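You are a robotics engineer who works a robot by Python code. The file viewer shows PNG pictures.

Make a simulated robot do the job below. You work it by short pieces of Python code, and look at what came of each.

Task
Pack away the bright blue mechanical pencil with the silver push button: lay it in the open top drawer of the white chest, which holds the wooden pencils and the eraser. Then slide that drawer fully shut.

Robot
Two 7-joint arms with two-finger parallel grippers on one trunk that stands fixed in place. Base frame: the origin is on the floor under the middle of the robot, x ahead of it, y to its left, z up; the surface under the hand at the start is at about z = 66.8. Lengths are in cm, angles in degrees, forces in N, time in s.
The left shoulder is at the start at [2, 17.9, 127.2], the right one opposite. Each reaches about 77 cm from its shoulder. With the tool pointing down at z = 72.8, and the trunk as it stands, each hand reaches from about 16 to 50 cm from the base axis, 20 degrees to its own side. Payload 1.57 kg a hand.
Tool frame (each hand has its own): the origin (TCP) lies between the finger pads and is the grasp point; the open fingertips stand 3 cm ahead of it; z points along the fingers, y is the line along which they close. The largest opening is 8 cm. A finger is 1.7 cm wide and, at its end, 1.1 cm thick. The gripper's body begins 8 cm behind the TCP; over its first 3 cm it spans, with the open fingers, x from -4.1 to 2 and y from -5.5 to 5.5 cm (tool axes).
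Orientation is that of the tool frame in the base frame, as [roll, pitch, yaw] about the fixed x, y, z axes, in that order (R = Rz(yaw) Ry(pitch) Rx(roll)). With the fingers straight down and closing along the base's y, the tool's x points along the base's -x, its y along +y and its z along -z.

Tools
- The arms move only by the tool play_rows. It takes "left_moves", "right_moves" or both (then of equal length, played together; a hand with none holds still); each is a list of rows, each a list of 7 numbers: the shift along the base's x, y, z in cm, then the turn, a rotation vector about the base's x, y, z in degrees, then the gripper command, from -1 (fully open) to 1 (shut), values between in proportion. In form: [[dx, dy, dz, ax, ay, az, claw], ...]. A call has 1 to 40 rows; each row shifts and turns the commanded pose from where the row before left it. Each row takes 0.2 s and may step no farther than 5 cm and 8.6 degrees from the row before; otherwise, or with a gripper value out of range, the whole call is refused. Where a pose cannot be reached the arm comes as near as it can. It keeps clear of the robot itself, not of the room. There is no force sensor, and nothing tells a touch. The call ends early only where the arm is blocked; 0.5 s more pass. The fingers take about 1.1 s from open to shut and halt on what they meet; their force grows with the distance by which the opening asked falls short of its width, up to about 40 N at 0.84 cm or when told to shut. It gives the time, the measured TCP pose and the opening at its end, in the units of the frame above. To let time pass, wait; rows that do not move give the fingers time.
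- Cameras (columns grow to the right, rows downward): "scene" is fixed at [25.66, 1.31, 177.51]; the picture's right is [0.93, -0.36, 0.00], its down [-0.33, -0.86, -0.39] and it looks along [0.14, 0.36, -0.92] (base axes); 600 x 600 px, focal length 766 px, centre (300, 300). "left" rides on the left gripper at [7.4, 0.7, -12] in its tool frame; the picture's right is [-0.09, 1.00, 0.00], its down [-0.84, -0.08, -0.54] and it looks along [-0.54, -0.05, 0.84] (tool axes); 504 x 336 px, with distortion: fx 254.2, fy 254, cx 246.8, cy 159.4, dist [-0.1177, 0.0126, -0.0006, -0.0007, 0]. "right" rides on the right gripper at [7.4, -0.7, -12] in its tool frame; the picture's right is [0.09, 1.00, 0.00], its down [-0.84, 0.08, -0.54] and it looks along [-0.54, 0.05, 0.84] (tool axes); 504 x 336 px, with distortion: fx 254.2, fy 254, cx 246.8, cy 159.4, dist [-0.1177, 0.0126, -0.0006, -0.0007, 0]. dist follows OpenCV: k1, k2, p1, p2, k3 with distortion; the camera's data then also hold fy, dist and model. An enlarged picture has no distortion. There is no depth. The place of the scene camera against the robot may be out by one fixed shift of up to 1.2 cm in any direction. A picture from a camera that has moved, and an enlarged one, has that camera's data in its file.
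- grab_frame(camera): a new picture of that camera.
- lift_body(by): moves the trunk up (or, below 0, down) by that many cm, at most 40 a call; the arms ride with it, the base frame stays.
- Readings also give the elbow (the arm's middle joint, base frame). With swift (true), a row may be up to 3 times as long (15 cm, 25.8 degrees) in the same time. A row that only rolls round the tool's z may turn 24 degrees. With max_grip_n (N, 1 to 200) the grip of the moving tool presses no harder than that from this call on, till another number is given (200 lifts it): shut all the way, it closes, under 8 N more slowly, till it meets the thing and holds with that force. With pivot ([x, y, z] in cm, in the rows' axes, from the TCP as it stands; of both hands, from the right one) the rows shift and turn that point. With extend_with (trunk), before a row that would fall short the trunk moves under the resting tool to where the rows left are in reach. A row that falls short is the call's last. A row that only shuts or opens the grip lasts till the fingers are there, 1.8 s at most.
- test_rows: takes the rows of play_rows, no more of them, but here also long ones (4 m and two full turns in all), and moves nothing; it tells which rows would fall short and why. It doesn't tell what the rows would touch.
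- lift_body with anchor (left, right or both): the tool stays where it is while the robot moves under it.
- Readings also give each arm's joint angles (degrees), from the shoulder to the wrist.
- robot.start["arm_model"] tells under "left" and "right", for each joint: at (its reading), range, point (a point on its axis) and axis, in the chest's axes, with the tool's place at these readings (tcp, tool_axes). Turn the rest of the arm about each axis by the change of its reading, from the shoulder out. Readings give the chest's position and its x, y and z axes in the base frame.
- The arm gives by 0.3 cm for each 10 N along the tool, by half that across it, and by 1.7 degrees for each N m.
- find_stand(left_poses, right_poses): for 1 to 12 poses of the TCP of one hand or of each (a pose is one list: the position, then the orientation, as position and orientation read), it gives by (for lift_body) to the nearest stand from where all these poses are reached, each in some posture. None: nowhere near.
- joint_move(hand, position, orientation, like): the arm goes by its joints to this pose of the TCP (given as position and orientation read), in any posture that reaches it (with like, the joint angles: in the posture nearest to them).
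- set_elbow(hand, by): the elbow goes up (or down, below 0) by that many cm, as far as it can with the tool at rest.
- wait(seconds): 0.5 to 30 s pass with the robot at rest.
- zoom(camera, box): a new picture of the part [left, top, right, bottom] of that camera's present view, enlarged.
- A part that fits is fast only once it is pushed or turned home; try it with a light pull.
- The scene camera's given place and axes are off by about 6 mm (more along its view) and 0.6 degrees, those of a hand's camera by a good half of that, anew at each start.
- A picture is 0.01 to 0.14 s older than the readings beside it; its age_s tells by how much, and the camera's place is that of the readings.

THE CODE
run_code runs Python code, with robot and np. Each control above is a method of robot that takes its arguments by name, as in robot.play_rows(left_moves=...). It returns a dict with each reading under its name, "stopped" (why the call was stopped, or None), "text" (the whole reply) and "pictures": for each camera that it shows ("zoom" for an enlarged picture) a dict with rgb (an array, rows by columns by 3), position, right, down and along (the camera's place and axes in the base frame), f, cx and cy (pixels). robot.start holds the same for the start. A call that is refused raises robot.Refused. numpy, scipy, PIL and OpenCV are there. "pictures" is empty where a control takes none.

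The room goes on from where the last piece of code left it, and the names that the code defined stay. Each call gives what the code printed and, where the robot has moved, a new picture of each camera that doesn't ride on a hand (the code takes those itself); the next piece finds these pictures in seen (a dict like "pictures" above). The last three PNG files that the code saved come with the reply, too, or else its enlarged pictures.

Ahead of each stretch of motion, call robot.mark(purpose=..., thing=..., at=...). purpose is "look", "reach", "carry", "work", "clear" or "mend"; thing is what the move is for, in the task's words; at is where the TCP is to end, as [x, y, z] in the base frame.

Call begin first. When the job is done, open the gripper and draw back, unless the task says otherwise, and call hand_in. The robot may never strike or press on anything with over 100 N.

Request:
begin()

```text
The code runs in /workdir/runs/start0.
t: 0.0
left_position: [28.37, 33.27, 105.54]
left_orientation: [-180.0, -0.1, 180.0]
left_finger_gap: 7.98
left_joint angles: [-7.0, 99.6, 0.2, 126.0, 93.8, -78.8, 36.2]
left_elbow: [5.26, 46.41, 131.55]
right_position: [39.61, 6.1, 102.81]
right_orientation: [179.9, 0.1, 179.9]
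right_finger_gap: 8.01
right_joint angles: [83.7, 8.8, -88.4, 86.4, -96.2, 90.2, -102.5]
right_elbow: [31.38, -19.46, 124.11]
trunk travel left (down, up): [-32.5, 24.5]
chest position: [0.02, 0.03, 127.16]
chest axes: [[1.0, 0.0004, 0.0], [-0.0004, 1.0, 0.0], [0.0, 0.0, 1.0]]
at 0 s; pictures: scene
```

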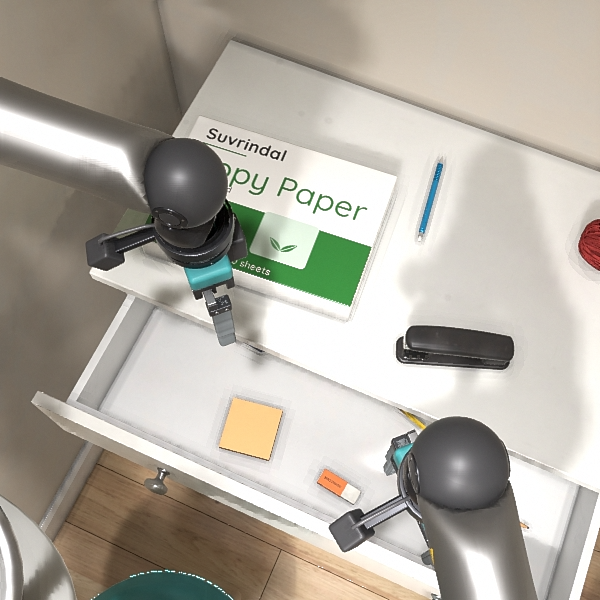

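```python
from PIL import Image
import json
print({k:(v if k not in('pictures','text') else '') for k,v in robot.start.items()})
def save(p,name,scale=1):
    im=Image.fromarray(np.asarray(p['rgb']).astype(np.uint8))
    if scale!=1: im=im.resize((int(im.width*scale),int(im.height*scale)),Image.LANCZOS)
    im.save(name)
def info(p): return {k:v for k,v in p.items() if k!='rgb'}
S0=robot.start['pictures']['scene']; print(info(S0))
L0=robot.grab_frame(camera='left')['pictures']['left']; R0=robot.grab_frame(camera='right')['pictures']['right']
print(info(L0)); print(info(R0))
save(L0,'L0.png',2); save(R0,'R0.png',2)
z=robot.zoom(camera='scene',box=[370,140,490,260])['pictures']['zoom']; print(info(z)); save(z,'z0.png')
```

```text
{'stopped': None, 'text': '', 't': 0.0, 'left_position': [28.37, 33.27, 105.54], 'left_orientation': [-180.0, -0.1, 180.0], 'left_finger_gap': 7.98, 'left_joint angles': [-7.0, 99.6, 0.2, 126.0, 93.8, -78.8, 36.2], 'left_elbow': [5.26, 46.41, 131.55], 'right_position': [39.61, 6.1, 102.81], 'right_orientation': [179.9, 0.1, 179.9], 'right_finger_gap': 8.01, 'right_joint angles': [83.7, 8.8, -88.4, 86.4, -96.2, 90.2, -102.5], 'right_elbow': [31.38, -19.46, 124.11], 'trunk travel left (down, up)': [-32.5, 24.5], 'chest position': [0.02, 0.03, 127.16], 'chest axes': [[1.0, 0.0004, 0.0], [-0.0004, 1.0, 0.0], [0.0, 0.0, 1.0]], 'pictures': '', 'arm_model': {'left': {'at': [-6.99, 99.59, 0.18, 125.98, 93.75, -78.85, 36.24], 'range': [[-66.0, 170.0], [-23.0, 147.0], [-147.0, 147.0], [2.0, 144.0], [-164.0, 164.0], [-115.0, 115.0], [-172.0, 172.0]], 'point': [[2.0, 11.32, 0.0], [2.0, 17.92, 0.0], [2.18, 26.54, 1.45], [5.4, 46.63, 4.48], [13.91, 43.9, 3.0], [28.38, 33.31, -0.53], [28.38, 33.31, -6.03]], 'axis': [[0.0, -1.0, 0.0], [0.9926, 0.0, -0.1217], [-0.0203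, -0.986, -0.1654], [-0.1169, 0.1667, -0.9791], [-0.7916, 0.5797, 0.1932], [-0.5909, -0.8068, 0.0], [-0.0002, 0.0001, 1.0]], 'slides': [False, False, False, False, False, False, False], 'tcp': [28.38, 33.3, -21.53], 'tool_axes': [[-1.0, -0.0004, -0.0002], [-0.0004, 1.0, -0.0001], [0.0002, -0.0001, -1.0]]}, 'right': {'at': [83.7, 8.81, -88.4, 86.41, -96.25, 90.25, -102.48], 'range': [[-66.0, 170.0], [-23.0, 147.0], [-147.0, 147.0], [2.0, 144.0], [-164.0, 164.0], [-115.0, 115.0], [-172.0, 172.0]], 'point': [[2.0, -11.32, 0.0], [2.0, -17.92, 0.0], [10.58, -19.26, -0.95], [31.04, -19.58, -3.13], [35.65, -11.79, -3.4], [39.61, 6.05, -3.32], [39.61, 6.05, -8.82]], 'axis': [[0.0, -1.0, 0.0], [-0.1097, 0.0, -0.994], [0.9822, -0.1531, -0.1084], [0.1054, -0.0276, 0.994], [0.2164, 0.9763, 0.0041], [-0.9763, 0.2164, 0.0001], [-0.0002, -0.0002, -1.0]], 'slides': [False, False, False, False, False, False, False], 'tcp': [39.6, 6.05, -24.32], 'tool_axes': [[-1.0, 0.0004, 0.0002], [0.0004, 1.0, -0.0002], [-0.0002, -0.0002, -1.0]]}}}
{'position': array([ 25.66,   1.31, 177.51]), 'right': array([ 0.9326, -0.361 ,  0.    ]), 'down': array([-0.3323, -0.8586, -0.3904]), 'along': array([ 0.1409,  0.3641, -0.9207]), 'f': 765.5, 'cx': 300.0, 'cy': 300.0, 'age_s': 0.061}
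{'position': array([ 21.09,  34.22, 117.7 ]), 'right': array([ 9.020e-02,  9.959e-01, -2.000e-04]), 'down': array([ 0.8371, -0.0757,  0.5418]), 'along': array([ 0.5396, -0.049 , -0.8405]), 'f': 254.2, 'cx': 246.8, 'cy': 159.4, 'fy': 254.0, 'dist': array([-0.1177,  0.0126, -0.0006, -0.0007,  0.    ]), 'model': 'radial', 'age_s': 0.02}
{'position': array([ 32.34,   5.42, 114.89]), 'right': array([-9.240e-02,  9.957e-01, -3.000e-04]), 'down': array([0.8373, 0.0778, 0.5413]), 'along': array([ 0.539 ,  0.0498, -0.8409]), 'f': 254.2, 'cx': 246.8, 'cy': 159.4, 'fy': 254.0, 'dist': array([-0.1177,  0.0126, -0.0006, -0.0007,  0.    ]), 'model': 'radial', 'age_s': 0.035}
{'position': array([ 25.66,   1.31, 177.51]), 'right': array([ 0.9326, -0.361 ,  0.    ]), 'down': array([-0.3323, -0.8586, -0.3904]), 'along': array([ 0.1409,  0.3641, -0.9207]), 'f': 3827.7, 'cx': -350.0, 'cy': 800.0, 'age_s': 0.061}
at 0 s; pictures: L0.png, R0.png, z0.png
```

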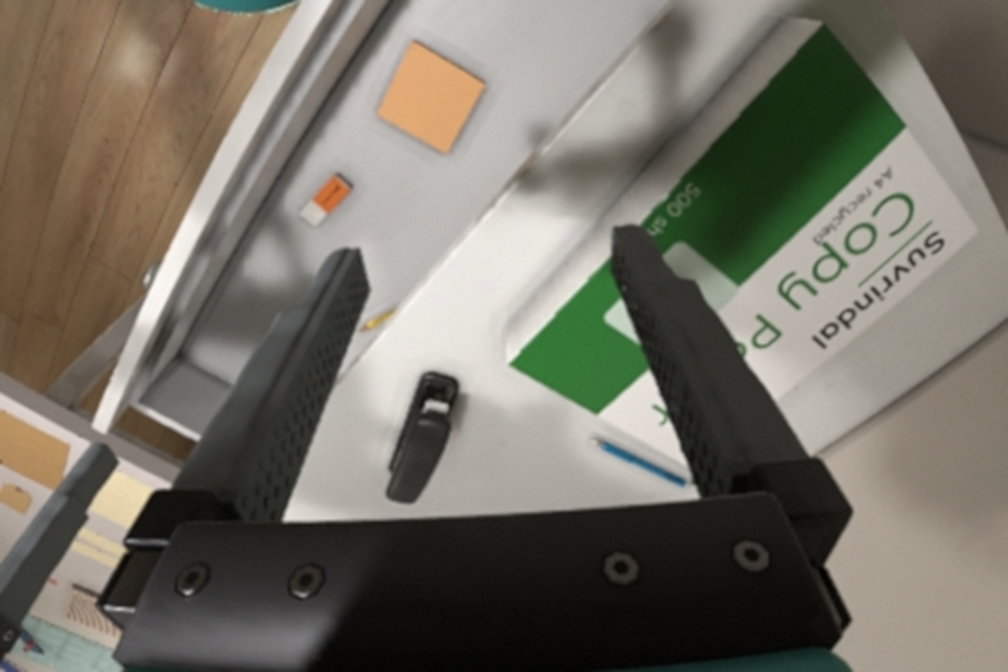

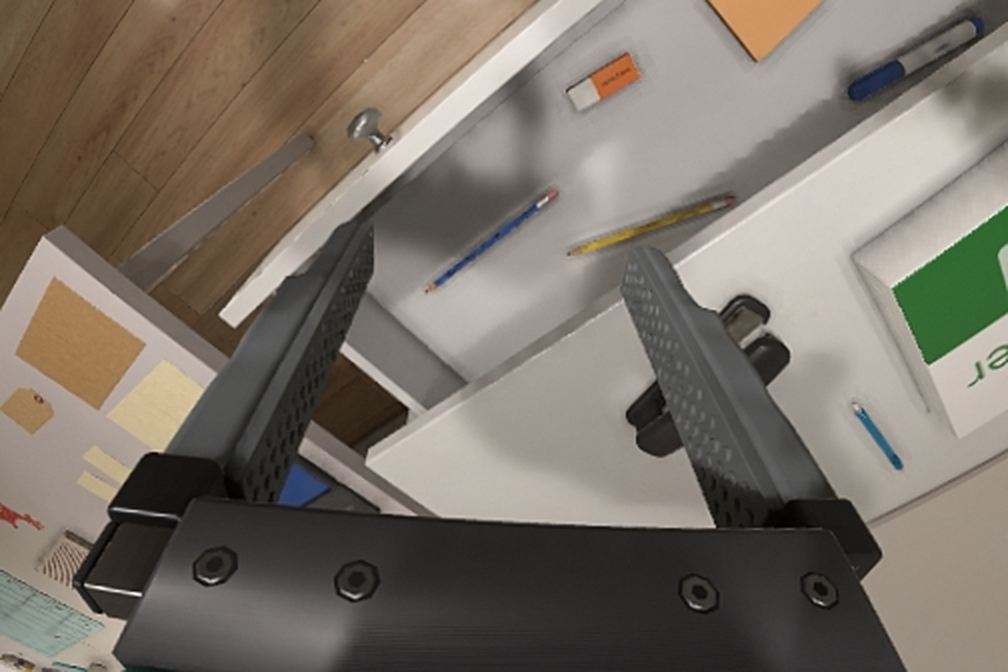

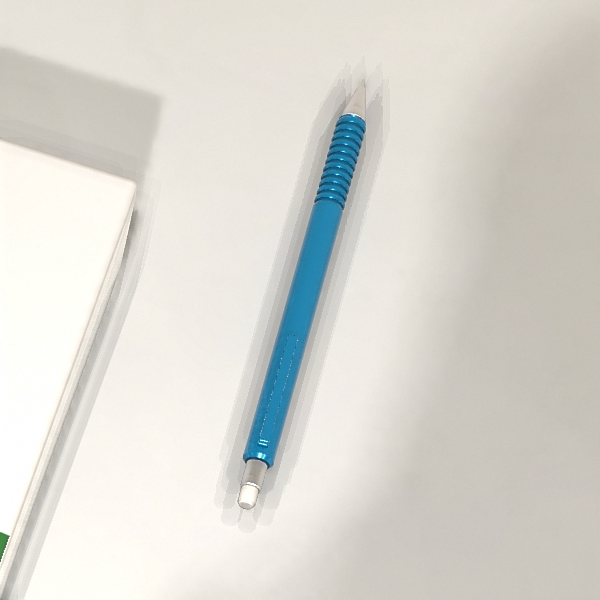

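```python
import cv2
def ray(p,u,v):
    if 'dist' in p and p.get('dist') is not None:
        K=np.array([[p['f'],0,p['cx']],[0,p.get('fy',p['f']),p['cy']],[0,0,1]])
        q=cv2.undistortPointsIter(np.array([[[u,v]]],float),K,np.array(p['dist']),None,None,(3,100,1e-9))[0,0]
    else: q=[(u-p['cx'])/p['f'],(v-p['cy'])/p['f']]
    d=np.array(p['right'])*q[0]+np.array(p['down'])*q[1]+np.array(p['along'])
    return np.array(p['position'],float),d/np.linalg.norm(d)
def onz(p,u,v,z):
    o,d=ray(p,u,v); return o+d*(z-o[2])/d[2]
def tri(*obs):
    A=np.zeros((3,3));b=np.zeros(3);rs=[ray(*o) for o in obs]
    for o,d in rs:
        M=np.eye(3)-np.outer(d,d);A+=M;b+=M@o
    x=np.linalg.solve(A,b)
    return x.round(2),[round(float(np.linalg.norm(np.cross(x-o,d))),2) for o,d in rs]
def proj(p,X):
    X=np.array(X,float)-np.array(p['position']); c=np.array([X@p['right'],X@p['down'],X@p['along']])
    x,y=c[0]/c[2],c[1]/c[2]
    if 'dist' in p and p.get('dist') is not None:
        k1,k2,p1,p2,k3=p['dist'];r2=x*x+y*y;f=1+k1*r2+k2*r2*r2
        x,y=x*f+2*p1*x*y+p2*(r2+2*x*x),y*f+p1*(r2+2*y*y)+2*p2*x*y
    return np.array([p['cx']+p['f']*x,p['cy']+p.get('fy',p['f'])*y])
Z0=z
print('button',tri((Z0,246,505),(R0,854/2,402/2),(L0,594/2,440/2)))
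print('sticky a',tri((S0,270,460),(L0,380/2,115/2)))
print('sticky b',tri((S0,284,409),(L0,446/2,153/2),(R0,758/2,61/2)))
print('sticky c',tri((S0,234,397),(L0,485/2,86/2)))
print('sticky d',tri((S0,219,447),(L0,416/2,41/2)))
print('eraser',tri((S0,339,486),(L0,327/2,199/2),(R0,603/2,82/2)))
zs={}
for n,b in dict(a=[0,340,200,540],b=[200,380,420,600],c=[400,400,600,600]).items():
    zs[n]=robot.zoom(camera='scene',box=b)['pictures']['zoom']; save(zs[n],f'zs{n}.png')
```

```text
button (array([58.84, 40.92, 82.65]), [0.21, 0.11, 0.23])
sticky a (array([29.32, 22.88, 68.51]), [0.15, 0.15])
sticky b (array([33.67, 28.73, 68.35]), [0.52, 0.36, 0.21])
sticky c (array([27.54, 32.95, 70.14]), [0.17, 0.17])
sticky d (array([23.25, 27.24, 68.72]), [0.05, 0.05])
eraser (array([37.16, 15.69, 67.85]), [0.43, 0.27, 0.3])
at 0 s; pictures: zsa.png, zsb.png, zsc.png
```

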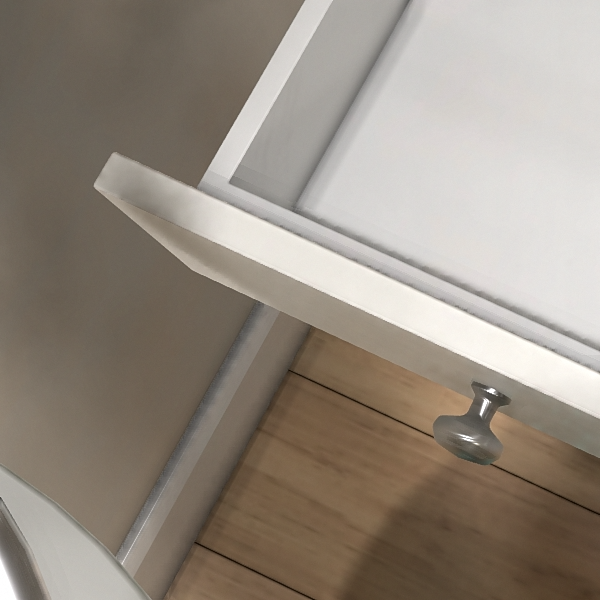

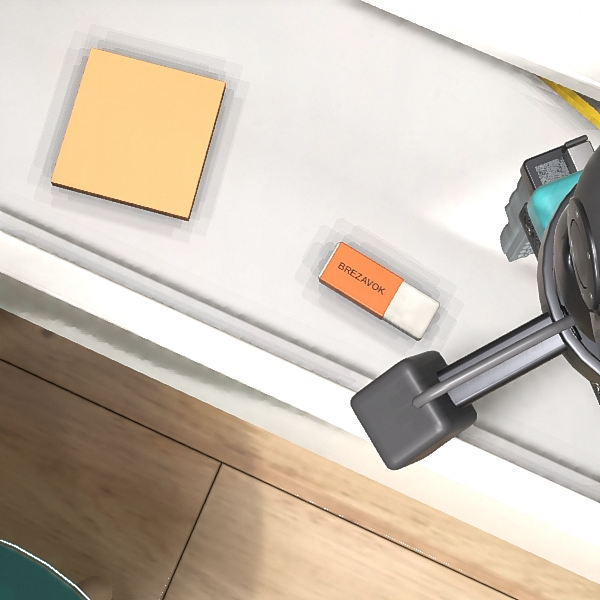

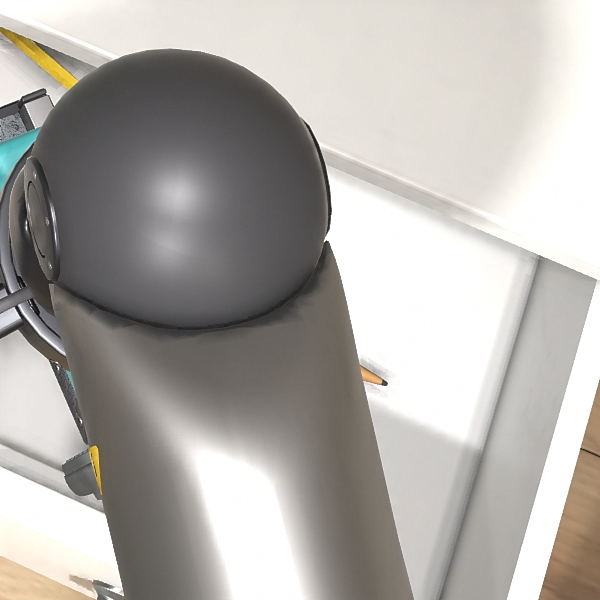

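```python
zl=robot.zoom(camera='left',box=[275,190,365,270])['pictures']['zoom']; save(zl,'zl.png'); print(info(zl), zl['rgb'].shape)
zr=robot.zoom(camera='right',box=[400,175,480,255])['pictures']['zoom']; save(zr,'zr.png'); print(info(zr), zr['rgb'].shape)
zr2=robot.zoom(camera='right',box=[90,30,270,250])['pictures']['zoom']; save(zr2,'zr2.png'); print(zr2['rgb'].shape)
```

```text
{'position': array([ 21.09,  34.22, 117.7 ]), 'right': array([ 9.020e-02,  9.959e-01, -2.000e-04]), 'down': array([ 0.8371, -0.0757,  0.5418]), 'along': array([ 0.5396, -0.049 , -0.8405]), 'f': 979.4, 'cx': -43.0, 'cy': -118.6, 'age_s': 0.02} (332, 504, 3)
{'position': array([ 32.34,   5.42, 114.89]), 'right': array([-9.240e-02,  9.957e-01, -3.000e-04]), 'down': array([0.8373, 0.0778, 0.5413]), 'along': array([ 0.539 ,  0.0498, -0.8409]), 'f': 892.8, 'cx': -504.6, 'cy': -58.0, 'age_s': 0.035} (332, 504, 3)
(332, 504, 3)
at 0 s; pictures: zl.png, zr.png, zr2.png
```

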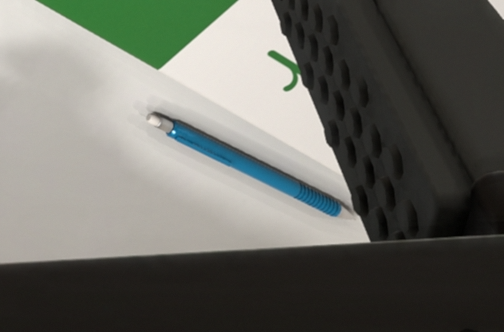

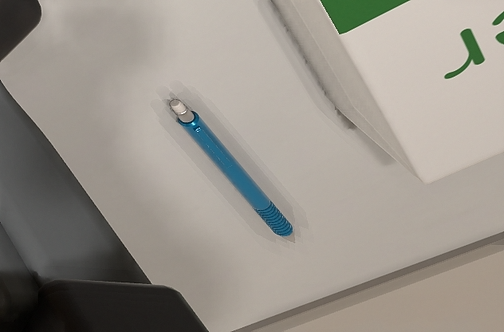

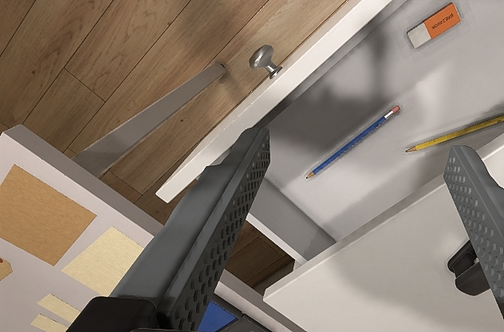

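```python
print('button',tri((Z0,246,503),(zr,176,103),(zl,152,118)), tri((zr,176,103),(zl,152,118)))
print('body rear',tri((Z0,258,458),(zr,189,119),(zl,174,130)), tri((zr,189,119),(zl,174,130)))
print('grip front',tri((Z0,352,118),(zr,286,231),(zl,339,209)), tri((zr,286,231),(zl,339,209)))
print('grip rear',tri((Z0,330,202),(zr,264,208),(zl,301,192)), tri((zr,264,208),(zl,301,192)))
# paper corner
print('paper green corner',tri((S0,352,305),(R0,890/2,290/2),(L0,511/2,364/2)))
print('paper green/white',tri((S0,372,247),(R0,927/2,367/2),(L0,598/2,413/2)))
# drawer front right end
print('front end',tri((R0,226/2,318/2),(L0,99/2,430/2)))
print('knob R',tri((R0,366/2,125/2),(L0,150/2,274/2)))
for zz in (81.5,82,82.5):
    print(zz,'top front edge',[onz(S0,u,v,zz).round(1) for u,v in [(90,275),(350,384),(400,405),(599,491)]], 'back',[onz(S0,u,v,zz).round(1) for u,v in [(232,40),(599,164)]])
    print('   R', [onz(R0,u/2,v/2,zz).round(1) for u,v in [(366,460),(620,297),(1000,24)]],'L',[onz(L0,u/2,v/2,zz).round(1) for u,v in [(340,377),(520,180),(660,15)]])
for zz in (77,78,79,80):
    print(zz,'front top outer',[onz(zs['a'],u,v,zz).round(1) for u,v in [(94,185),(599,416)]],[onz(zs['b'],u,v,zz).round(1) for u,v in [(0,269),(599,570)]])
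    print('   R', [onz(R0,u/2,v/2,zz).round(1) for u,v in [(219,314),(380,160),(565,0)]],'L',[onz(L0,u/2,v/2,zz).round(1) for u,v in [(92,428),(190,215),(310,0)]])
```

```text
button (array([58.85, 40.9 , 82.76]), [0.25, 0.21, 0.31]) (array([58.81, 40.74, 82.78]), [0.23, 0.23])
body rear (array([59.75, 42.02, 82.81]), [0.27, 0.22, 0.3]) (array([59.73, 41.86, 82.81]), [0.22, 0.22])
grip front (array([66.98, 51.23, 82.77]), [0.24, 0.33, 0.43]) (array([66.87, 51.01, 82.84]), [0.36, 0.36])
grip rear (array([65.17, 48.88, 82.91]), [0.2, 0.36, 0.37]) (array([65.23, 48.8 , 82.87]), [0.35, 0.35])
paper green corner (array([45.27, 33.67, 87.1 ]), [0.36, 0.08, 0.39])
paper green/white (array([51.03, 40.4 , 87.26]), [0.23, 0.28, 0.42])
front end (array([ 57.66, -15.81,  78.58]), [0.05, 0.05])
knob R (array([41.62, -4.25, 72.25]), [0.27, 0.27])
81.5 top front edge [array([14.7, 53.2, 81.5]), array([42.1, 25.9, 81.5]), array([47.1, 20.9, 81.5]), array([65.5,  2.1, 81.5])] back [array([46.5, 85.1, 81.5]), array([89.3, 43.7, 81.5])]
   R [array([71.1, -3.4, 81.5]), array([50.9, 16.9, 81.5]), array([27.7, 38.5, 81.5])] L [array([49.4, 17.4, 81.5]), array([32.6, 35.1, 81.5]), array([22.3, 44.8, 81.5])]
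82 top front edge [array([14.7, 53. , 82. ]), array([42.1, 25.7, 82. ]), array([46.9, 20.8, 82. ]), array([65.3,  2.1, 82. ])] back [array([46.4, 84.7, 82. ]), array([89. , 43.5, 82. ])]
   R [array([70.6, -3.3, 82. ]), array([50.6, 16.7, 82. ]), array([27.8, 38. , 82. ])] L [array([49.1, 17.6, 82. ]), array([32.4, 35.1, 82. ]), array([22.3, 44.6, 82. ])]
82.5 top front edge [array([14.8, 52.7, 82.5]), array([42. , 25.6, 82.5]), array([46.8, 20.7, 82.5]), array([65.1,  2.1, 82.5])] back [array([46.3, 84.2, 82.5]), array([88.6, 43.2, 82.5])]
   R [array([70. , -3.2, 82.5]), array([50.3, 16.5, 82.5]), array([27.8, 37.5, 82.5])] L [array([48.7, 17.8, 82.5]), array([32.2, 35.1, 82.5]), array([22.3, 44.5, 82.5])]
77 front top outer [array([ 1.8, 40.2, 77. ]), array([19.8, 22.3, 77. ])] [array([19.9, 22.3, 77. ]), array([40.8, -0.2, 77. ])]
   R [array([ 58.4, -17.3,  77. ]), array([43.3, -2.1, 77. ]), array([31.5, 10. , 77. ])] L [array([ 58.7, -18.7,  77. ]), array([34. ,  6.3, 77. ]), array([19.2, 21.3, 77. ])]
78 front top outer [array([ 2.1, 39.9, 78. ]), array([19.9, 22.1, 78. ])] [array([19.9, 22.1, 78. ]), array([40.7, -0.2, 78. ])]
   R [array([ 57.7, -16.7,  78. ]), array([43. , -1.9, 78. ]), array([31.5,  9.9, 78. ])] L [array([ 57.8, -17.4,  78. ]), array([33.7,  6.9, 78. ]), array([19.2, 21.6, 78. ])]
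79 front top outer [array([ 2.3, 39.5, 79. ]), array([19.9, 21.9, 79. ])] [array([20. , 21.8, 79. ]), array([40.5, -0.2, 79. ])]
   R [array([ 57.1, -16.1,  79. ]), array([42.8, -1.7, 79. ]), array([31.5,  9.8, 79. ])] L [array([ 56.9, -16.1,  79. ]), array([33.4,  7.6, 79. ]), array([19.3, 21.9, 79. ])]
80 front top outer [array([ 2.5, 39.1, 80. ]), array([20. , 21.6, 80. ])] [array([20. , 21.6, 80. ]), array([40.4, -0.2, 80. ])]
   R [array([ 56.4, -15.5,  80. ]), array([42.5, -1.5, 80. ]), array([31.5,  9.7, 80. ])] L [array([ 55.9, -14.8,  80. ]), array([33.1,  8.3, 80. ]), array([19.3, 22.2, 80. ])]
at 0 s; pictures: none, as the robot has not moved
```

```python
from scipy.spatial.transform import Rotation as Rot
s2=2**.5
def ab(X): X=np.array(X,float); return np.array([(X[0]+X[1])/s2,(X[1]-X[0])/s2,X[2]])
def xy(a,b,z): return np.array([(a-b)/s2,(a+b)/s2,z])
def projN(p,X):
    X=X-np.array(p['position']); x=(X@p['right'])/(X@p['along']); y=(X@p['down'])/(X@p['along'])
    bad=(X@p['along']<=0)
    if p.get('dist') is not None:
        k1,k2,p1,p2,k3=p['dist'];r2=x*x+y*y;f=1+k1*r2+k2*r2*r2; bad|=r2>3.5
        x,y=x*f+2*p1*x*y+p2*(r2+2*x*x),y*f+p1*(r2+2*y*y)+2*p2*x*y
    u=p['cx']+p['f']*x; v=p['cy']+p.get('fy',p['f'])*y; u[bad]=-10
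    return u,v
def ortho(p,z,a0,a1,b0,b1,s=12,grid=5):
    A,B=np.meshgrid(np.arange(a1,a0,-1/s),np.arange(b1,b0,-1/s),indexing='ij')
    X=np.stack([(A-B)/s2,(A+B)/s2,np.full_like(A,z)],-1)
    u,v=projN(p,X); im=cv2.remap(np.asarray(p['rgb']).astype(np.uint8),u.astype('f'),v.astype('f'),cv2.INTER_CUBIC)
    for a in range(int(np.ceil(a0/grid)*grid),int(a1),grid):
        r=int((a1-a)*s); cv2.line(im,(0,r),(im.shape[1],r),(255,0,0),1); cv2.putText(im,str(a),(2,r-2),0,.4,(255,0,0))
    for b in range(int(np.ceil(b0/grid)*grid),int(b1),grid):
        c=int((b1-b)*s); cv2.line(im,(c,0),(c,im.shape[0]),(255,0,0),1); cv2.putText(im,str(b),(c+2,10),0,.4,(255,0,0))
    return im
Image.fromarray(np.vstack([ortho(p,67.2,26,58,-55,30) for p in (S0,L0,R0)])).save('o1.png')
Image.fromarray(ortho(S0,82.4,42,96,-50,30)).save('o2.png')
def ori(head,tilt,top):
    h=np.radians(head);t=np.radians(tilt)
    f=np.array([np.cos(h),np.sin(h),0]);zz=f*np.sin(t)+np.array([0,0,-np.cos(t)])
    x=-f*np.cos(t)+np.array([0,0,-np.sin(t)])
    if top: x=-x
    return np.column_stack([x,np.cross(zz,x),zz])
def rpy(R): return Rot.from_matrix(R).as_euler('xyz',degrees=True)
def Rm(o): return Rot.from_euler('xyz',o,degrees=True).as_matrix()
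pc=np.array([63.3,46.5,82.8]);pd=np.array([np.cos(np.radians(51.7)),np.sin(np.radians(51.7)),0])
for top in (0,1):
  for t in (25,30,35,40,45):
    R=ori(51.7,t,top); P=pc-1.0*pd-R[:,2]*2.7+[0,0,.3]
    r=robot.find_stand(left_poses=[list(P)+list(rpy(R))]); print(top,t,P.round(1),r['text'])
```

```text
0 25 [62.  44.8 85.5] by: None
0 30 [61.8 44.7 85.4] by: None
0 35 [61.7 44.5 85.3] by: None
0 40 [61.6 44.4 85.2] by: None
0 45 [61.5 44.2 85. ] by: -20.0
1 25 [62.  44.8 85.5] by: None
1 30 [61.8 44.7 85.4] by: None
1 35 [61.7 44.5 85.3] by: None
1 40 [61.6 44.4 85.2] by: None
1 45 [61.5 44.2 85. ] by: -20.0
at 0 s; pictures: scene, o1.png, o2.png
```

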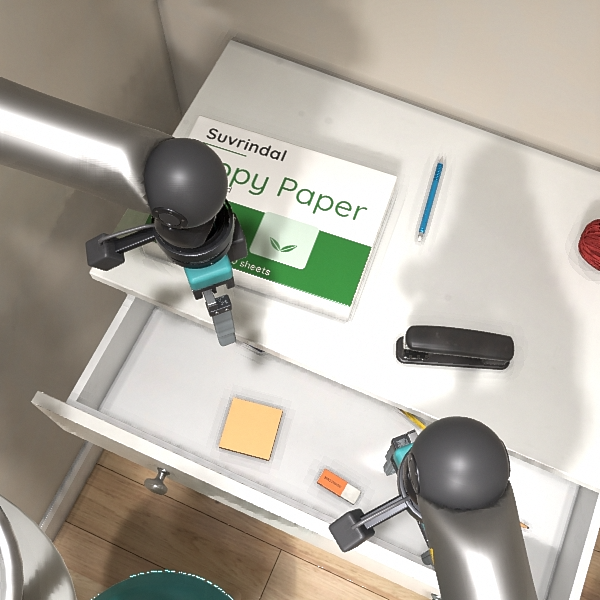

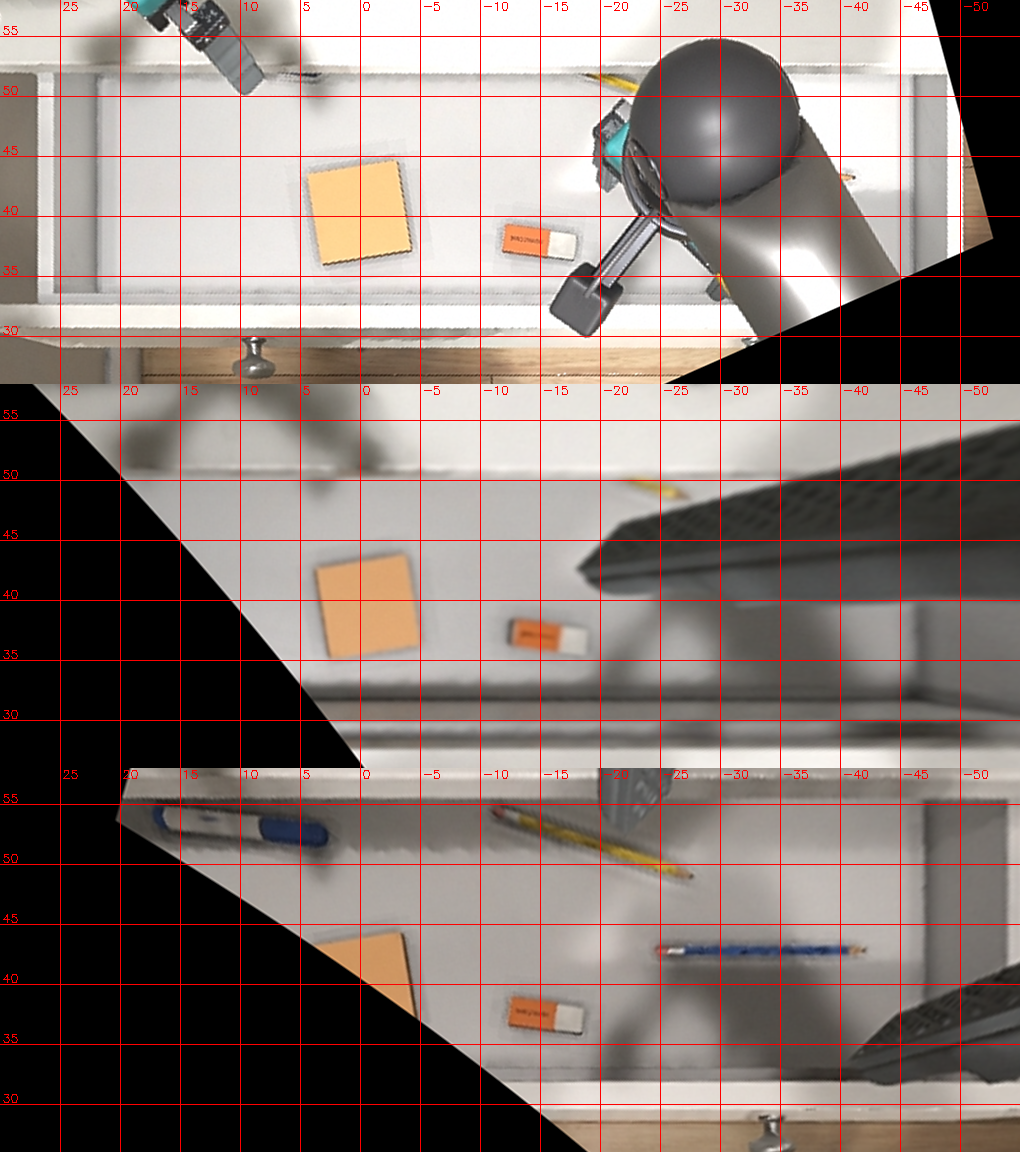

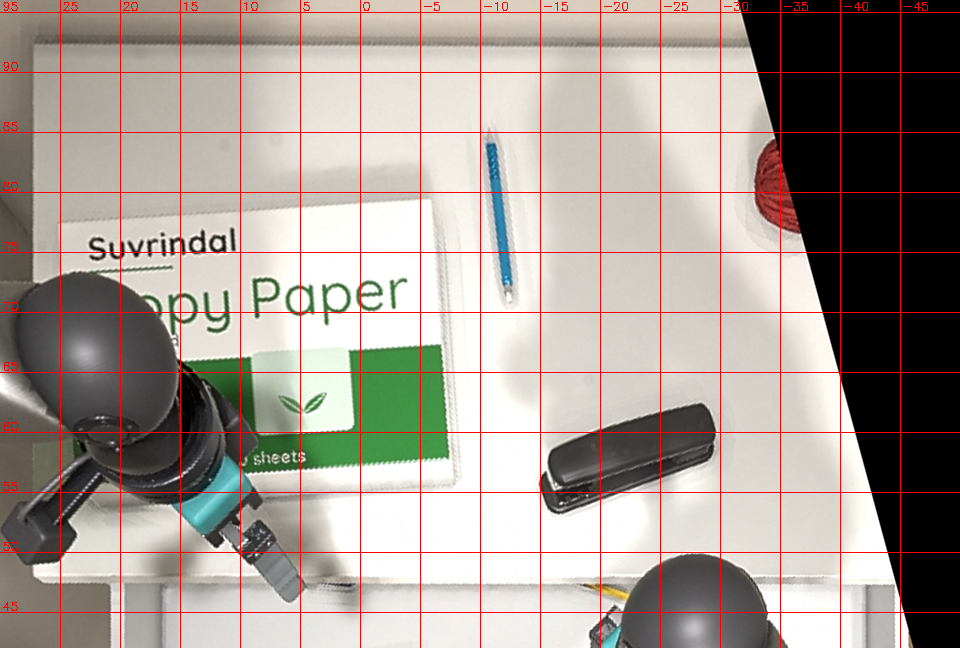

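```python
from scipy.optimize import least_squares
AM=robot.start['arm_model']
def fk(h,q,cz):
    m=AM[h];R=np.eye(3);t=np.zeros(3);pts=[]
    for i in range(7):
        p=np.array(m['point'][i]);a=np.array(m['axis'][i]);a=a/np.linalg.norm(a)
        pts.append(R@p+t)
        Ri=Rot.from_rotvec(a*np.radians(q[i]-m['at'][i])).as_matrix()
        t=R@(p-Ri@p)+t;R=R@Ri
    o=np.array([0,0,cz])
    return R@np.array(m['tcp'])+t+o,R@np.array(m['tool_axes']).T,np.array(pts)+o
def ik(h,P,R,cz,q0,w=0.01):
    rg=np.array(AM[h]['range']);q0=np.clip(q0,rg[:,0]+.1,rg[:,1]-.1)
    def f(q):
        p,r,_=fk(h,q,cz);return np.r_[p-P,Rot.from_matrix(r@R.T).as_rotvec()*30,w*(q-q0)*0.1]
    s=least_squares(f,q0,bounds=(rg[:,0],rg[:,1]));return s.x,np.linalg.norm(f(s.x)[:6])
qL=np.array(AM['left']['at']);qR=np.array(AM['right']['at'])
print(fk('left',qL,127.16)[:2])
for off in (0,1,2,3,4):
  for t in (30,35,40,45,50):
    R=ori(51.7,t,0); P=pc-off*pd-R[:,2]*2.7+[0,0,.3]
    r=robot.find_stand(left_poses=[list(P)+list(rpy(R))])
    W=P-21*R[:,2]
    print(off,t,r['text'],'wrist',W.round(1),'hd',np.hypot(W[0]-2,W[1]-17.9).round(1))
```

```text
(array([ 28.38,  33.3 , 105.63]), array([[-1.e+00, -4.e-04,  2.e-04],
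       [-4.e-04,  1.e+00, -1.e-04],
       [-2.e-04, -1.e-04, -1.e+00]]))
0 30 by: None wrist [ 56.   37.2 103.6] hd 57.3
0 35 by: None wrist [ 54.9  35.8 102.5] hd 55.8
0 40 by: None wrist [ 53.9  34.5 101.3] hd 54.5
0 45 by: -30.0 wrist [52.9 33.3 99.9] hd 53.2
0 50 by: -30.0 wrist [52.  32.3 98.3] hd 52.1
1 30 by: None wrist [ 55.3  36.4 103.6] hd 56.5
1 35 by: None wrist [ 54.3  35.  102.5] hd 55.0
1 40 by: None wrist [ 53.2  33.8 101.3] hd 53.6
1 45 by: -20.0 wrist [52.3 32.6 99.9] hd 52.4
1 50 by: -30.0 wrist [51.4 31.5 98.3] hd 51.3
2 30 by: None wrist [ 54.7  35.6 103.6] hd 55.6
2 35 by: None wrist [ 53.6  34.3 102.5] hd 54.2
2 40 by: -20.0 wrist [ 52.6  33.  101.3] hd 52.8
2 45 by: -20.0 wrist [51.7 31.8 99.9] hd 51.6
2 50 by: -30.0 wrist [50.8 30.7 98.3] hd 50.5
3 30 by: None wrist [ 54.1  34.8 103.6] hd 54.8
3 35 by: None wrist [ 53.   33.5 102.5] hd 53.3
3 40 by: -20.0 wrist [ 52.   32.2 101.3] hd 52.0
3 45 by: -20.0 wrist [51.1 31.  99.9] hd 50.8
3 50 by: -30.0 wrist [50.2 29.9 98.3] hd 49.7
4 30 by: None wrist [ 53.5  34.1 103.6] hd 54.0
4 35 by: -20.0 wrist [ 52.4  32.7 102.5] hd 52.5
4 40 by: -20.0 wrist [ 51.4  31.4 101.3] hd 51.2
4 45 by: -20.0 wrist [50.4 30.2 99.9] hd 50.0
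4 50 by: -30.0 wrist [49.6 29.1 98.3] hd 48.9
at 0 s; pictures: scene
```

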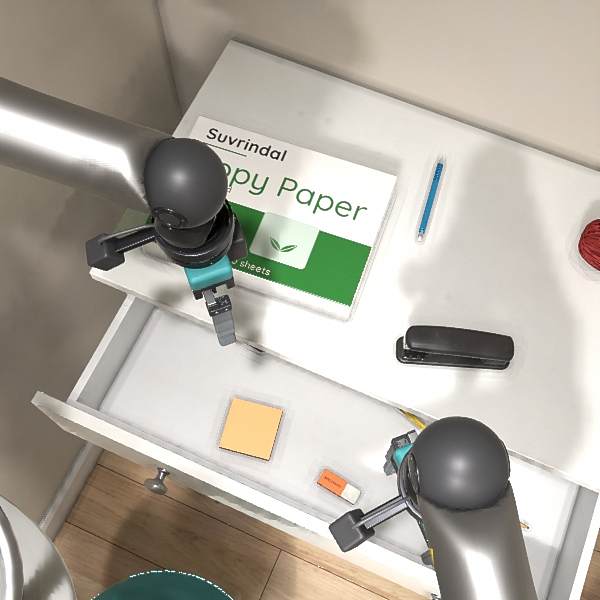

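```python
def follow(h,q,poses,cz,n=8):
    out=[]
    for P,R in poses:
        p0,r0,_=fk(h,q,cz); rv=Rot.from_matrix(R@r0.T).as_rotvec()
        for s in np.linspace(0,1,n+1)[1:]:
            q,e=ik(h,p0+(P-p0)*s,Rot.from_rotvec(rv*s).as_matrix()@r0,cz,q)
        pts=fk(h,q,cz)[2]
        print('  q',q.round(0),'err',round(e,2),'elbow',pts[3].round(0),'wrist',pts[5].round(0),'ab',ab(pts[3]).round(0),ab(pts[5]).round(0))
        out.append(q)
    return out
cz=107.2
for top in (0,1):
    print('top',top)
    R=ori(51.7,40,top); P=pc-2.3*pd-R[:,2]*2.7+[0,0,.3]
    q=follow('left',qL,[(np.array([28.4,33.3,105.6])-[0,0,0],Rm([180,0,180]))],cz+8)[-1]
    qs=follow('left',q,[(P-R[:,2]*6+[0,0,4],R),(P,R),(P+[-6,-6,10],R)],cz)
    for nm,hd,a,b in [('left',135,40,11),('mid',-45,42,-12),('right',-45,39,-29)]:
        print(nm);R2=ori(hd,40,top);P2=xy(a,b,67.4)-R2[:,2]*2.7
        follow('left',qs[-1],[(P2+[0,0,22],R2),(P2,R2)],cz)
```

```text
top 0
  q [  3. 109.   9. 121. 113. -91.  32.] err 0.0 elbow [  4.  45. 125.] wrist [ 28.  33. 127.] ab [ 35.  29. 125.] [ 44.   3. 127.]
  q [-58. 147.  29.  68.  90. -55.  85.] err 0.0 elbow [ 25.  33. 119.] wrist [ 50.  30. 110.] ab [ 40.   6. 119.] [ 56. -14. 110.]
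  q [-66. 147.  22.  65.  89. -42.  89.] err 2.55 elbow [ 26.  33. 115.] wrist [ 50.  33. 102.] ab [ 42.   5. 115.] [ 59. -12. 102.]
  q [-48. 147.  24.  84.  88. -57.  95.] err 0.0 elbow [ 22.  33. 122.] wrist [ 46.  27. 111.] ab [ 39.   7. 122.] [ 52. -14. 111.]
left
  q [-26. 147.   2. 126. 119. -77. 172.] err 0.58 elbow [ 15.  34. 128.] wrist [ 31.  26. 108.] ab [ 35.  13. 128.] [ 40.  -4. 108.]
  q [-66. 147.   2. 107. 112. -52. 172.] err 5.51 elbow [ 26.  34. 115.] wrist [33. 30. 89.] ab [ 42.   6. 115.] [45. -2. 89.]
mid
  q [ -4. 105.  -3. 130. 104. -35. -11.] err 0.0 elbow [  5.  46. 114.] wrist [ 27.  32. 108.] ab [ 36.  29. 114.] [ 42.   3. 108.]
  q [-66. 136.   0. 114. -70. -24. 162.] err 1.63 elbow [ 22.  38. 113.] wrist [27. 32. 87.] ab [ 43.  11. 113.] [42.  3. 87.]
right
  q [-49. 141.  36. 114.  96. -18.  22.] err 0.0 elbow [ 21.  35. 121.] wrist [ 37.  18. 108.] ab [ 40.  10. 121.] [ 39. -14. 108.]
  q [-66. 147.  21. 111. -22. -12. 131.] err 7.89 elbow [ 26.  33. 115.] wrist [35. 21. 92.] ab [ 42.   5. 115.] [ 40. -10.  92.]
top 1
  q [  3. 109.   9. 121. 113. -91.  32.] err 0.0 elbow [  4.  45. 125.] wrist [ 28.  33. 127.] ab [ 35.  29. 125.] [ 44.   3. 127.]
  q [-58. 146.  31.  68.  88. -56. -95.] err 0.0 elbow [ 25.  33. 118.] wrist [ 50.  30. 110.] ab [ 41.   6. 118.] [ 56. -14. 110.]
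  q [-66. 147.  23.  65.  89. -42. -91.] err 2.56 elbow [ 26.  33. 115.] wrist [ 50.  33. 102.] ab [ 42.   5. 115.] [ 59. -12. 102.]
  q [-48. 147.  24.  84.  88. -57. -85.] err 0.0 elbow [ 22.  33. 122.] wrist [ 46.  27. 111.] ab [ 39.   7. 122.] [ 52. -14. 111.]
left
  q [-27. 140.   7. 127. 114. -84.  -3.] err 0.0 elbow [ 15.  36. 126.] wrist [ 31.  25. 108.] ab [ 36.  15. 126.] [ 40.  -4. 108.]
  q [-66. 147.   5. 115.  99. -53.  11.] err 3.21 elbow [ 26.  34. 115.] wrist [30. 27. 89.] ab [ 42.   6. 115.] [40. -3. 89.]
mid
  q [ -17.  147.  -17.  130.   53.   18. -126.] err 0.0 elbow [ 12.  34. 129.] wrist [ 27.  32. 108.] ab [ 33.  16. 129.] [ 42.   3. 108.]
  q [-66. 136.   0. 114. -70. -24. -18.] err 1.63 elbow [ 22.  38. 113.] wrist [27. 32. 87.] ab [ 43.  11. 113.] [42.  3. 87.]
right
  q [ -48.  141.   36.  114.   96.  -18. -157.] err 0.0 elbow [ 21.  35. 121.] wrist [ 37.  18. 108.] ab [ 40.  10. 121.] [ 39. -14. 108.]
  q [-66. 147.  21. 111. -22. -12. -49.] err 7.89 elbow [ 26.  33. 115.] wrist [35. 21. 92.] ab [ 42.   5. 115.] [ 40. -10.  92.]
at 0 s; pictures: none, as the robot has not moved
```

```python
def rows_line(P0,R0,P1,R1,g,n=None,step=3.0,ang=6.0):
    rv=np.degrees(Rot.from_matrix(R1@R0.T).as_rotvec()); d=np.array(P1)-np.array(P0)
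    if n is None: n=int(max(1,np.ceil(np.linalg.norm(d)/step),np.ceil(np.linalg.norm(rv)/ang)))
    return [list(d/n)+list(rv/n)+[g] for i in range(n)]
PL=np.array(robot.start['left_position']);RL=Rm(robot.start['left_orientation'])
PR=np.array(robot.start['right_position']);RR=Rm(robot.start['right_orientation'])
up=np.array([0,0,20.])
for top in (0,1):
    R=ori(51.7,40,top); P=pc-2.3*pd-R[:,2]*2.7+[0,0,.3]
    pre=P-R[:,2]*6+[0,0,4]
    r=robot.test_rows(left_moves=rows_line(PL,RL,pre+up,R,0)+rows_line(pre+up,R,P+up,R,0))
    print(top,r)
rng=np.random.default_rng(0)
def sols(h,P,R,cz,n=60):
    rg=np.array(AM[h]['range']);o=[]
    for i in range(n):
        q,e=ik(h,P,R,cz,rng.uniform(rg[:,0],rg[:,1]),w=0.001)
        if e<0.05:o.append(q)
    o.sort(key=lambda q:(np.sign(q[5]),fk(h,q,cz)[2][3][2]))
    return o
R=ori(51.7,40,1); P=pc-2.3*pd-R[:,2]*2.7+[0,0,.3]
for q in sols('left',P,R,cz,40): print(q.round(0),fk('left',q,cz)[2][3].round(0))
```

```text
0 {'stopped': None, 'text': 'left hand would fall short: row 14, 15 (row 14: joint 1, 2 at its end (1 is at the shoulder); short by 1.8 cm and 0.0 degrees; another posture of the arm reaches the last pose; with extend_with the robot looks for a place from which the rows are in reach)', 'left hand would fall short': 'row 14, 15 (row 14: joint 1, 2 at its end (1 is at the shoulder); short by 1.8 cm and 0.0 degrees; another posture of the arm reaches the last pose; with extend_with the robot looks for a place from which the rows are in reach)', 'pictures': {}}
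1 {'stopped': None, 'text': 'left hand would fall short: row 25, 26 (row 25: joint 1, 2 at its end (1 is at the shoulder); short by 2.1 cm and 0.0 degrees; another posture of the arm reaches the last pose; with extend_with the robot looks for a place from which the rows are in reach)', 'left hand would fall short': 'row 25, 26 (row 25: joint 1, 2 at its end (1 is at the shoulder); short by 2.1 cm and 0.0 degrees; another posture of the arm reaches the last pose; with extend_with the robot looks for a place from which the rows are in reach)', 'pictures': {}}
[  61.   30.  -27.   52.    8.  -79. -129.] [26. 31. 97.]
[  66.   35.  -46.   52.   22.  -77. -121.] [26. 33. 99.]
[  67.   36.  -50.   52.   25.  -76. -120.] [25. 33. 99.]
[  85.   -8.   95.   52.  -98.  -43. -168.] [ 31.  16. 105.]
[  86.   -8.   96.   52.  -99.  -43. -168.] [ 31.  16. 105.]
[ 103.    1.  142.   52. -164.  -26. -143.] [ 31.  20. 112.]
[ 65.  -1.  44.  52. 127.  66.  19.] [29. 20. 97.]
[  63.   33.  -37.   52. -164.   78.   55.] [26. 32. 98.]
[  63.   33.  -37.   52. -164.   78.   55.] [26. 32. 98.]
[  63.   33.  -37.   52. -164.   78.   55.] [26. 32. 98.]
[ 88.  -8. 100.  52.  77.  41.  13.] [ 31.  17. 105.]
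[ 89.  -8. 103.  52.  74.  40.  13.] [ 31.  17. 106.]
[  91.   40. -107.   51. -119.   62.   76.] [ 26.  35. 107.]
[ 105.   31. -147.   51.  -90.   47.   81.] [ 27.  32. 111.]
[ 105.   31. -147.   51.  -90.   47.   81.] [ 27.  32. 111.]
[105.   3. 147.  52.   6.  26.  43.] [ 31.  21. 112.]
[105.   3. 147.  52.   6.  26.  43.] [ 31.  21. 112.]
at 0 s; pictures: scene
```

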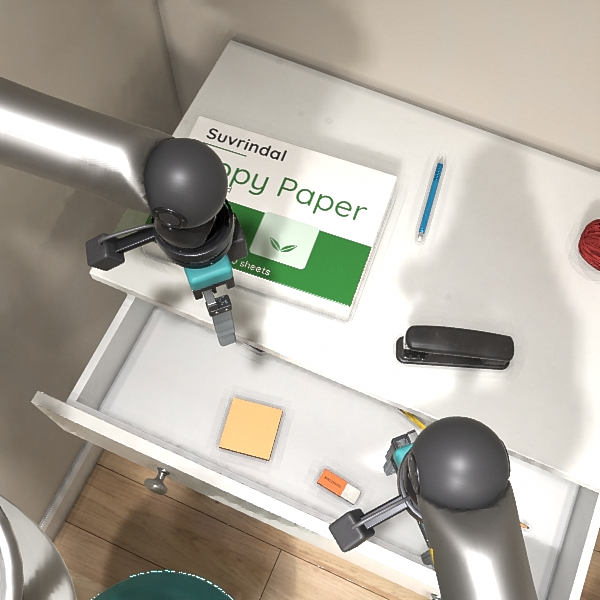

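```python
for top in (0,1):
    print('top',top)
    R=ori(51.7,40,top); P=pc-2.3*pd-R[:,2]*2.7+[0,0,.3]
    pre=P-R[:,2]*6+[0,0,4]
    q,e=ik('left',pre,R,cz,np.array([85,50,-95,70,60,-65,-105 if top else 75.]))
    print(q.round(0),e)
    for s in np.linspace(0,1,6):
        p,r,pts=fk('left',qL+(q-qL)*s,127.16); print('    ',p.round(0),r[:,2].round(2),pts[3].round(0))
    qs=follow('left',q,[(P,R),(P+[-6,-6,10],R)],cz)
    for nm,hd,a,b in [('left',135,40,11),('mid',-45,42,-12),('right',-45,39,-29),('mid135',135,42,-16)]:
        print(nm);R2=ori(hd,40,top);P2=xy(a,b,67.4)-R2[:,2]*2.7
        follow('left',qs[-1],[(P2+[0,0,22],R2),(P2,R2)],cz)
```

```text
top 0
[ 96.  46. -96.  68.  56. -80.  77.] 4.4914768639308625e-05
     [ 28.  33. 106.] [ 0. -0. -1.] [  5.  47. 132.]
     [ 33.  38. 103.] [ 0.11 -0.04 -0.99] [  5.  47. 126.]
     [ 38.  39. 100.] [ 0.17 -0.04 -0.99] [  8.  46. 122.]
     [ 44.  38. 100.] [ 0.21  0.04 -0.98] [ 14.  44. 121.]
     [ 52.  38. 103.] [ 0.28  0.23 -0.93] [ 20.  41. 123.]
     [ 58.  40. 114.] [ 0.4   0.5  -0.77] [ 24.  37. 129.]
  q [ 86.  41. -97.  52.  55. -65.  74.] err 0.0 elbow [ 26.  35. 105.] wrist [ 52.  33. 101.] ab [ 43.   6. 105.] [ 60. -14. 101.]
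  q [ 99.  51. -95.  84.  55. -88.  84.] err 0.0 elbow [ 22.  39. 110.] wrist [ 46.  27. 111.] ab [ 43.  12. 110.] [ 52. -14. 111.]
left
  q [ 140.   67. -147.  119.  101. -112.  172.] err 4.6 elbow [ 12.  44. 116.] wrist [ 33.  29. 108.] ab [ 40.  23. 116.] [ 44.  -3. 108.]
  q [  95.   50. -147.   96.   95.  -77.  172.] err 6.13 elbow [ 22.  39. 107.] wrist [36. 30. 85.] ab [ 43.  12. 107.] [46. -4. 85.]
mid
  q [ 97.  90. -96. 130.  95. -51.  -7.] err 0.0 elbow [  5.  47. 107.] wrist [ 27.  32. 108.] ab [ 37.  30. 107.] [ 42.   3. 108.]
  q [  68.   75. -112.  112.   62.  -14.    4.] err 0.0 elbow [ 11.  45. 102.] wrist [27. 32. 86.] ab [ 40.  24. 102.] [42.  3. 86.]
right
  q [ 93.  54. -93. 114.  79. -50.  20.] err 0.0 elbow [ 21.  40. 108.] wrist [ 37.  18. 108.] ab [ 43.  13. 108.] [ 39. -14. 108.]
  q [  66.   45. -101.   97.   50.  -27.   26.] err 0.0 elbow [22. 37. 98.] wrist [37. 18. 86.] ab [42. 10. 98.] [ 39. -14.  86.]
mid135
  q [ 110.   11. -132.   62.  122. -109.  172.] err 0.0 elbow [ 30.  21. 116.] wrist [ 52.   8. 108.] ab [ 36.  -6. 116.] [ 42. -31. 108.]
  q [  79.   -1. -141.   34.  118.  -93.  165.] err 0.0 elbow [ 30.  16. 100.] wrist [52.  8. 86.] ab [ 32. -10. 100.] [ 42. -31.  86.]
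top 1
[  96.   46.  -96.   68.   56.  -80. -103.] 4.492165848051454e-05
     [ 28.  33. 106.] [ 0. -0. -1.] [  5.  47. 132.]
     [ 33.  38. 103.] [ 0.11 -0.04 -0.99] [  5.  47. 126.]
     [ 38.  39. 100.] [ 0.17 -0.04 -0.99] [  8.  46. 122.]
     [ 44.  38. 100.] [ 0.21  0.04 -0.98] [ 14.  44. 121.]
     [ 52.  38. 103.] [ 0.28  0.23 -0.93] [ 20.  41. 123.]
     [ 58.  40. 114.] [ 0.4   0.5  -0.77] [ 24.  37. 129.]
  q [  86.   41.  -97.   52.   55.  -65. -106.] err 0.0 elbow [ 26.  35. 105.] wrist [ 52.  33. 101.] ab [ 43.   6. 105.] [ 60. -14. 101.]
  q [ 99.  51. -95.  84.  55. -88. -96.] err 0.0 elbow [ 22.  39. 110.] wrist [ 46.  27. 111.] ab [ 43.  12. 110.] [ 52. -14. 111.]
left
  q [ 131.   68. -137.  127.  102. -115.    8.] err 0.0 elbow [ 13.  44. 114.] wrist [ 31.  25. 108.] ab [ 40.  22. 114.] [ 40.  -4. 108.]
  q [  93.   52. -142.  109.   83.  -81.   13.] err 0.0 elbow [ 21.  40. 106.] wrist [31. 25. 86.] ab [ 43.  13. 106.] [40. -4. 86.]
mid
  q [ 146.   85. -147.  134.   85.  -47. -172.] err 2.8 elbow [  6.  47. 109.] wrist [ 27.  29. 108.] ab [ 37.  29. 109.] [ 39.   2. 108.]
  q [  86.   72. -133.  112.   46.   -8. -156.] err 0.0 elbow [ 13.  45. 104.] wrist [27. 32. 86.] ab [ 41.  23. 104.] [42.  3. 86.]
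right
  q [  93.   54.  -93.  114.   79.  -50. -160.] err 0.0 elbow [ 21.  40. 108.] wrist [ 37.  18. 108.] ab [ 43.  13. 108.] [ 39. -14. 108.]
  q [  66.   45. -101.   97.   50.  -27. -154.] err 0.0 elbow [22. 37. 98.] wrist [37. 18. 86.] ab [42. 10. 98.] [ 39. -14.  86.]
mid135
  q [ 105.   14. -120.   62.  112. -115.   -5.] err 0.0 elbow [ 30.  23. 113.] wrist [ 52.   8. 108.] ab [ 37.  -5. 113.] [ 42. -31. 108.]
  q [  76.    2. -126.   33.  104.  -97.  -14.] err 0.0 elbow [30. 17. 99.] wrist [52.  8. 86.] ab [33. -9. 99.] [ 42. -31.  86.]
at 0 s; pictures: none, as the robot has not moved
```

```python
print('skirting foot',[ab(onz(zs['a'],u,v,0)).round(1) for u,v in [(310,330),(195,545),(165,598)]])
print('skirting top',[ab(onz(zs['a'],u,v,8)).round(1) for u,v in [(258,305),(118,555)]])
for z in (70,75): print('desk',z,[(onz(R0,u/2,v/2,z).round(1),ab(onz(R0,u/2,v/2,z)).round(1)) for u,v in [(45,237),(215,375),(5,290)]])
print('desk edge L',[ab(onz(L0,u/2,v/2,75)).round(1) for u,v in [(5,385),(170,470)]])
print('teal',tri((S0,160,572),(L0,245/2,12/2)),[onz(S0,160,572,z).round(1) for z in (20,30,40)])
print('knob L',[ab(onz(zs['a'],467,438,z)).round(1) for z in (72,73)])
print('inner front wall top',[ab(onz(zs['a'],u,v,z)).round(1) for z in (76,77) for u,v in [(230,183),(599,372)]],'panel inner',ab(onz(zs['a'],114,152,78.8)).round(1))
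print('floor corner',ab(onz(zs['a'],297,208,66.8)).round(1))
Rp=ori(45,58,0); tipw=xy(24,-23,74); Pw=tipw-3*Rp[:,2]
tipe=xy(50,-23,74); Pe=tipe-3*Rp[:,2]
print(Pw,Pe)
follow('right',qR,[(Pw+up,Rp),(Pe+up,Rp)],127.16)
print(robot.test_rows(right_moves=rows_line(PR,RR,Pw+up,Rp,1)+rows_line(Pw+up,Rp,Pe+up,Rp,1))['text'])
print(robot.find_stand(right_poses=[list(Pw)+list(rpy(Rp)),list(Pe)+list(rpy(Rp))])['text'])
```

```text
skirting foot [array([34.8, 39.7,  0. ]), array([17.2, 39.6,  0. ]), array([13. , 39.7,  0. ])]
skirting top [array([34.1, 41.6,  8. ]), array([14.5, 41.7,  8. ])]
desk 70 [(array([ 55.3, -39.7,  70. ]), array([ 11. , -67.2,  70. ])), (array([ 72. , -23.9,  70. ]), array([ 34. , -67.8,  70. ])), (array([ 62.4, -48.1,  70. ]), array([ 10.1, -78.2,  70. ]))]
desk 75 [(array([ 52.8, -34.7,  75. ]), array([ 12.8, -61.9,  75. ])), (array([ 67.6, -20.6,  75. ]), array([ 33.2, -62.4,  75. ])), (array([ 59.1, -42.1,  75. ]), array([ 12. , -71.6,  75. ]))]
desk edge L [array([ 15.8, -59. ,  75. ]), array([ 38.9, -58.1,  75. ])]
teal (array([15.19, 14.13, 74.01]), [3.98, 3.98]) [array([ 3.7, 19.9, 20. ]), array([ 5.1, 18.7, 30. ]), array([ 6.5, 17.5, 40. ])]
knob L [array([27. ,  7.7, 72. ]), array([26.9,  7.5, 73. ])]
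inner front wall top [array([32.4, 22. , 76. ]), array([31.6,  2.8, 76. ]), array([32.3, 21.6, 77. ]), array([31.5,  2.6, 77. ])] panel inner [31.2 26.4 78.8]
floor corner [33.9 21.9 66.8]
[31.43503704 -1.0918749  75.58975779] [49.81981335 17.29290141 75.58975779]
  q [  -7.   36.  -36.  135. -163.   47. -172.] err 0.0 elbow [  1. -34. 103.] wrist [ 19. -14. 107.] ab [-23. -25. 103.] [  4. -23. 107.]
  q [  33.   -1.  -50.   80. -162.   44. -172.] err 0.0 elbow [ 19. -15. 104.] wrist [ 37.   5. 107.] ab [  3. -24. 104.] [ 30. -23. 107.]
right hand would fall short: row 11, 12, 13 (row 11: joint 5 at its end (1 is at the shoulder); short by 0.9 cm and 5.0 degrees; another posture of the arm reaches the last pose; with extend_with the robot looks for a place from which the rows are in reach)
by: -20.0
at 0 s; pictures: scene
```

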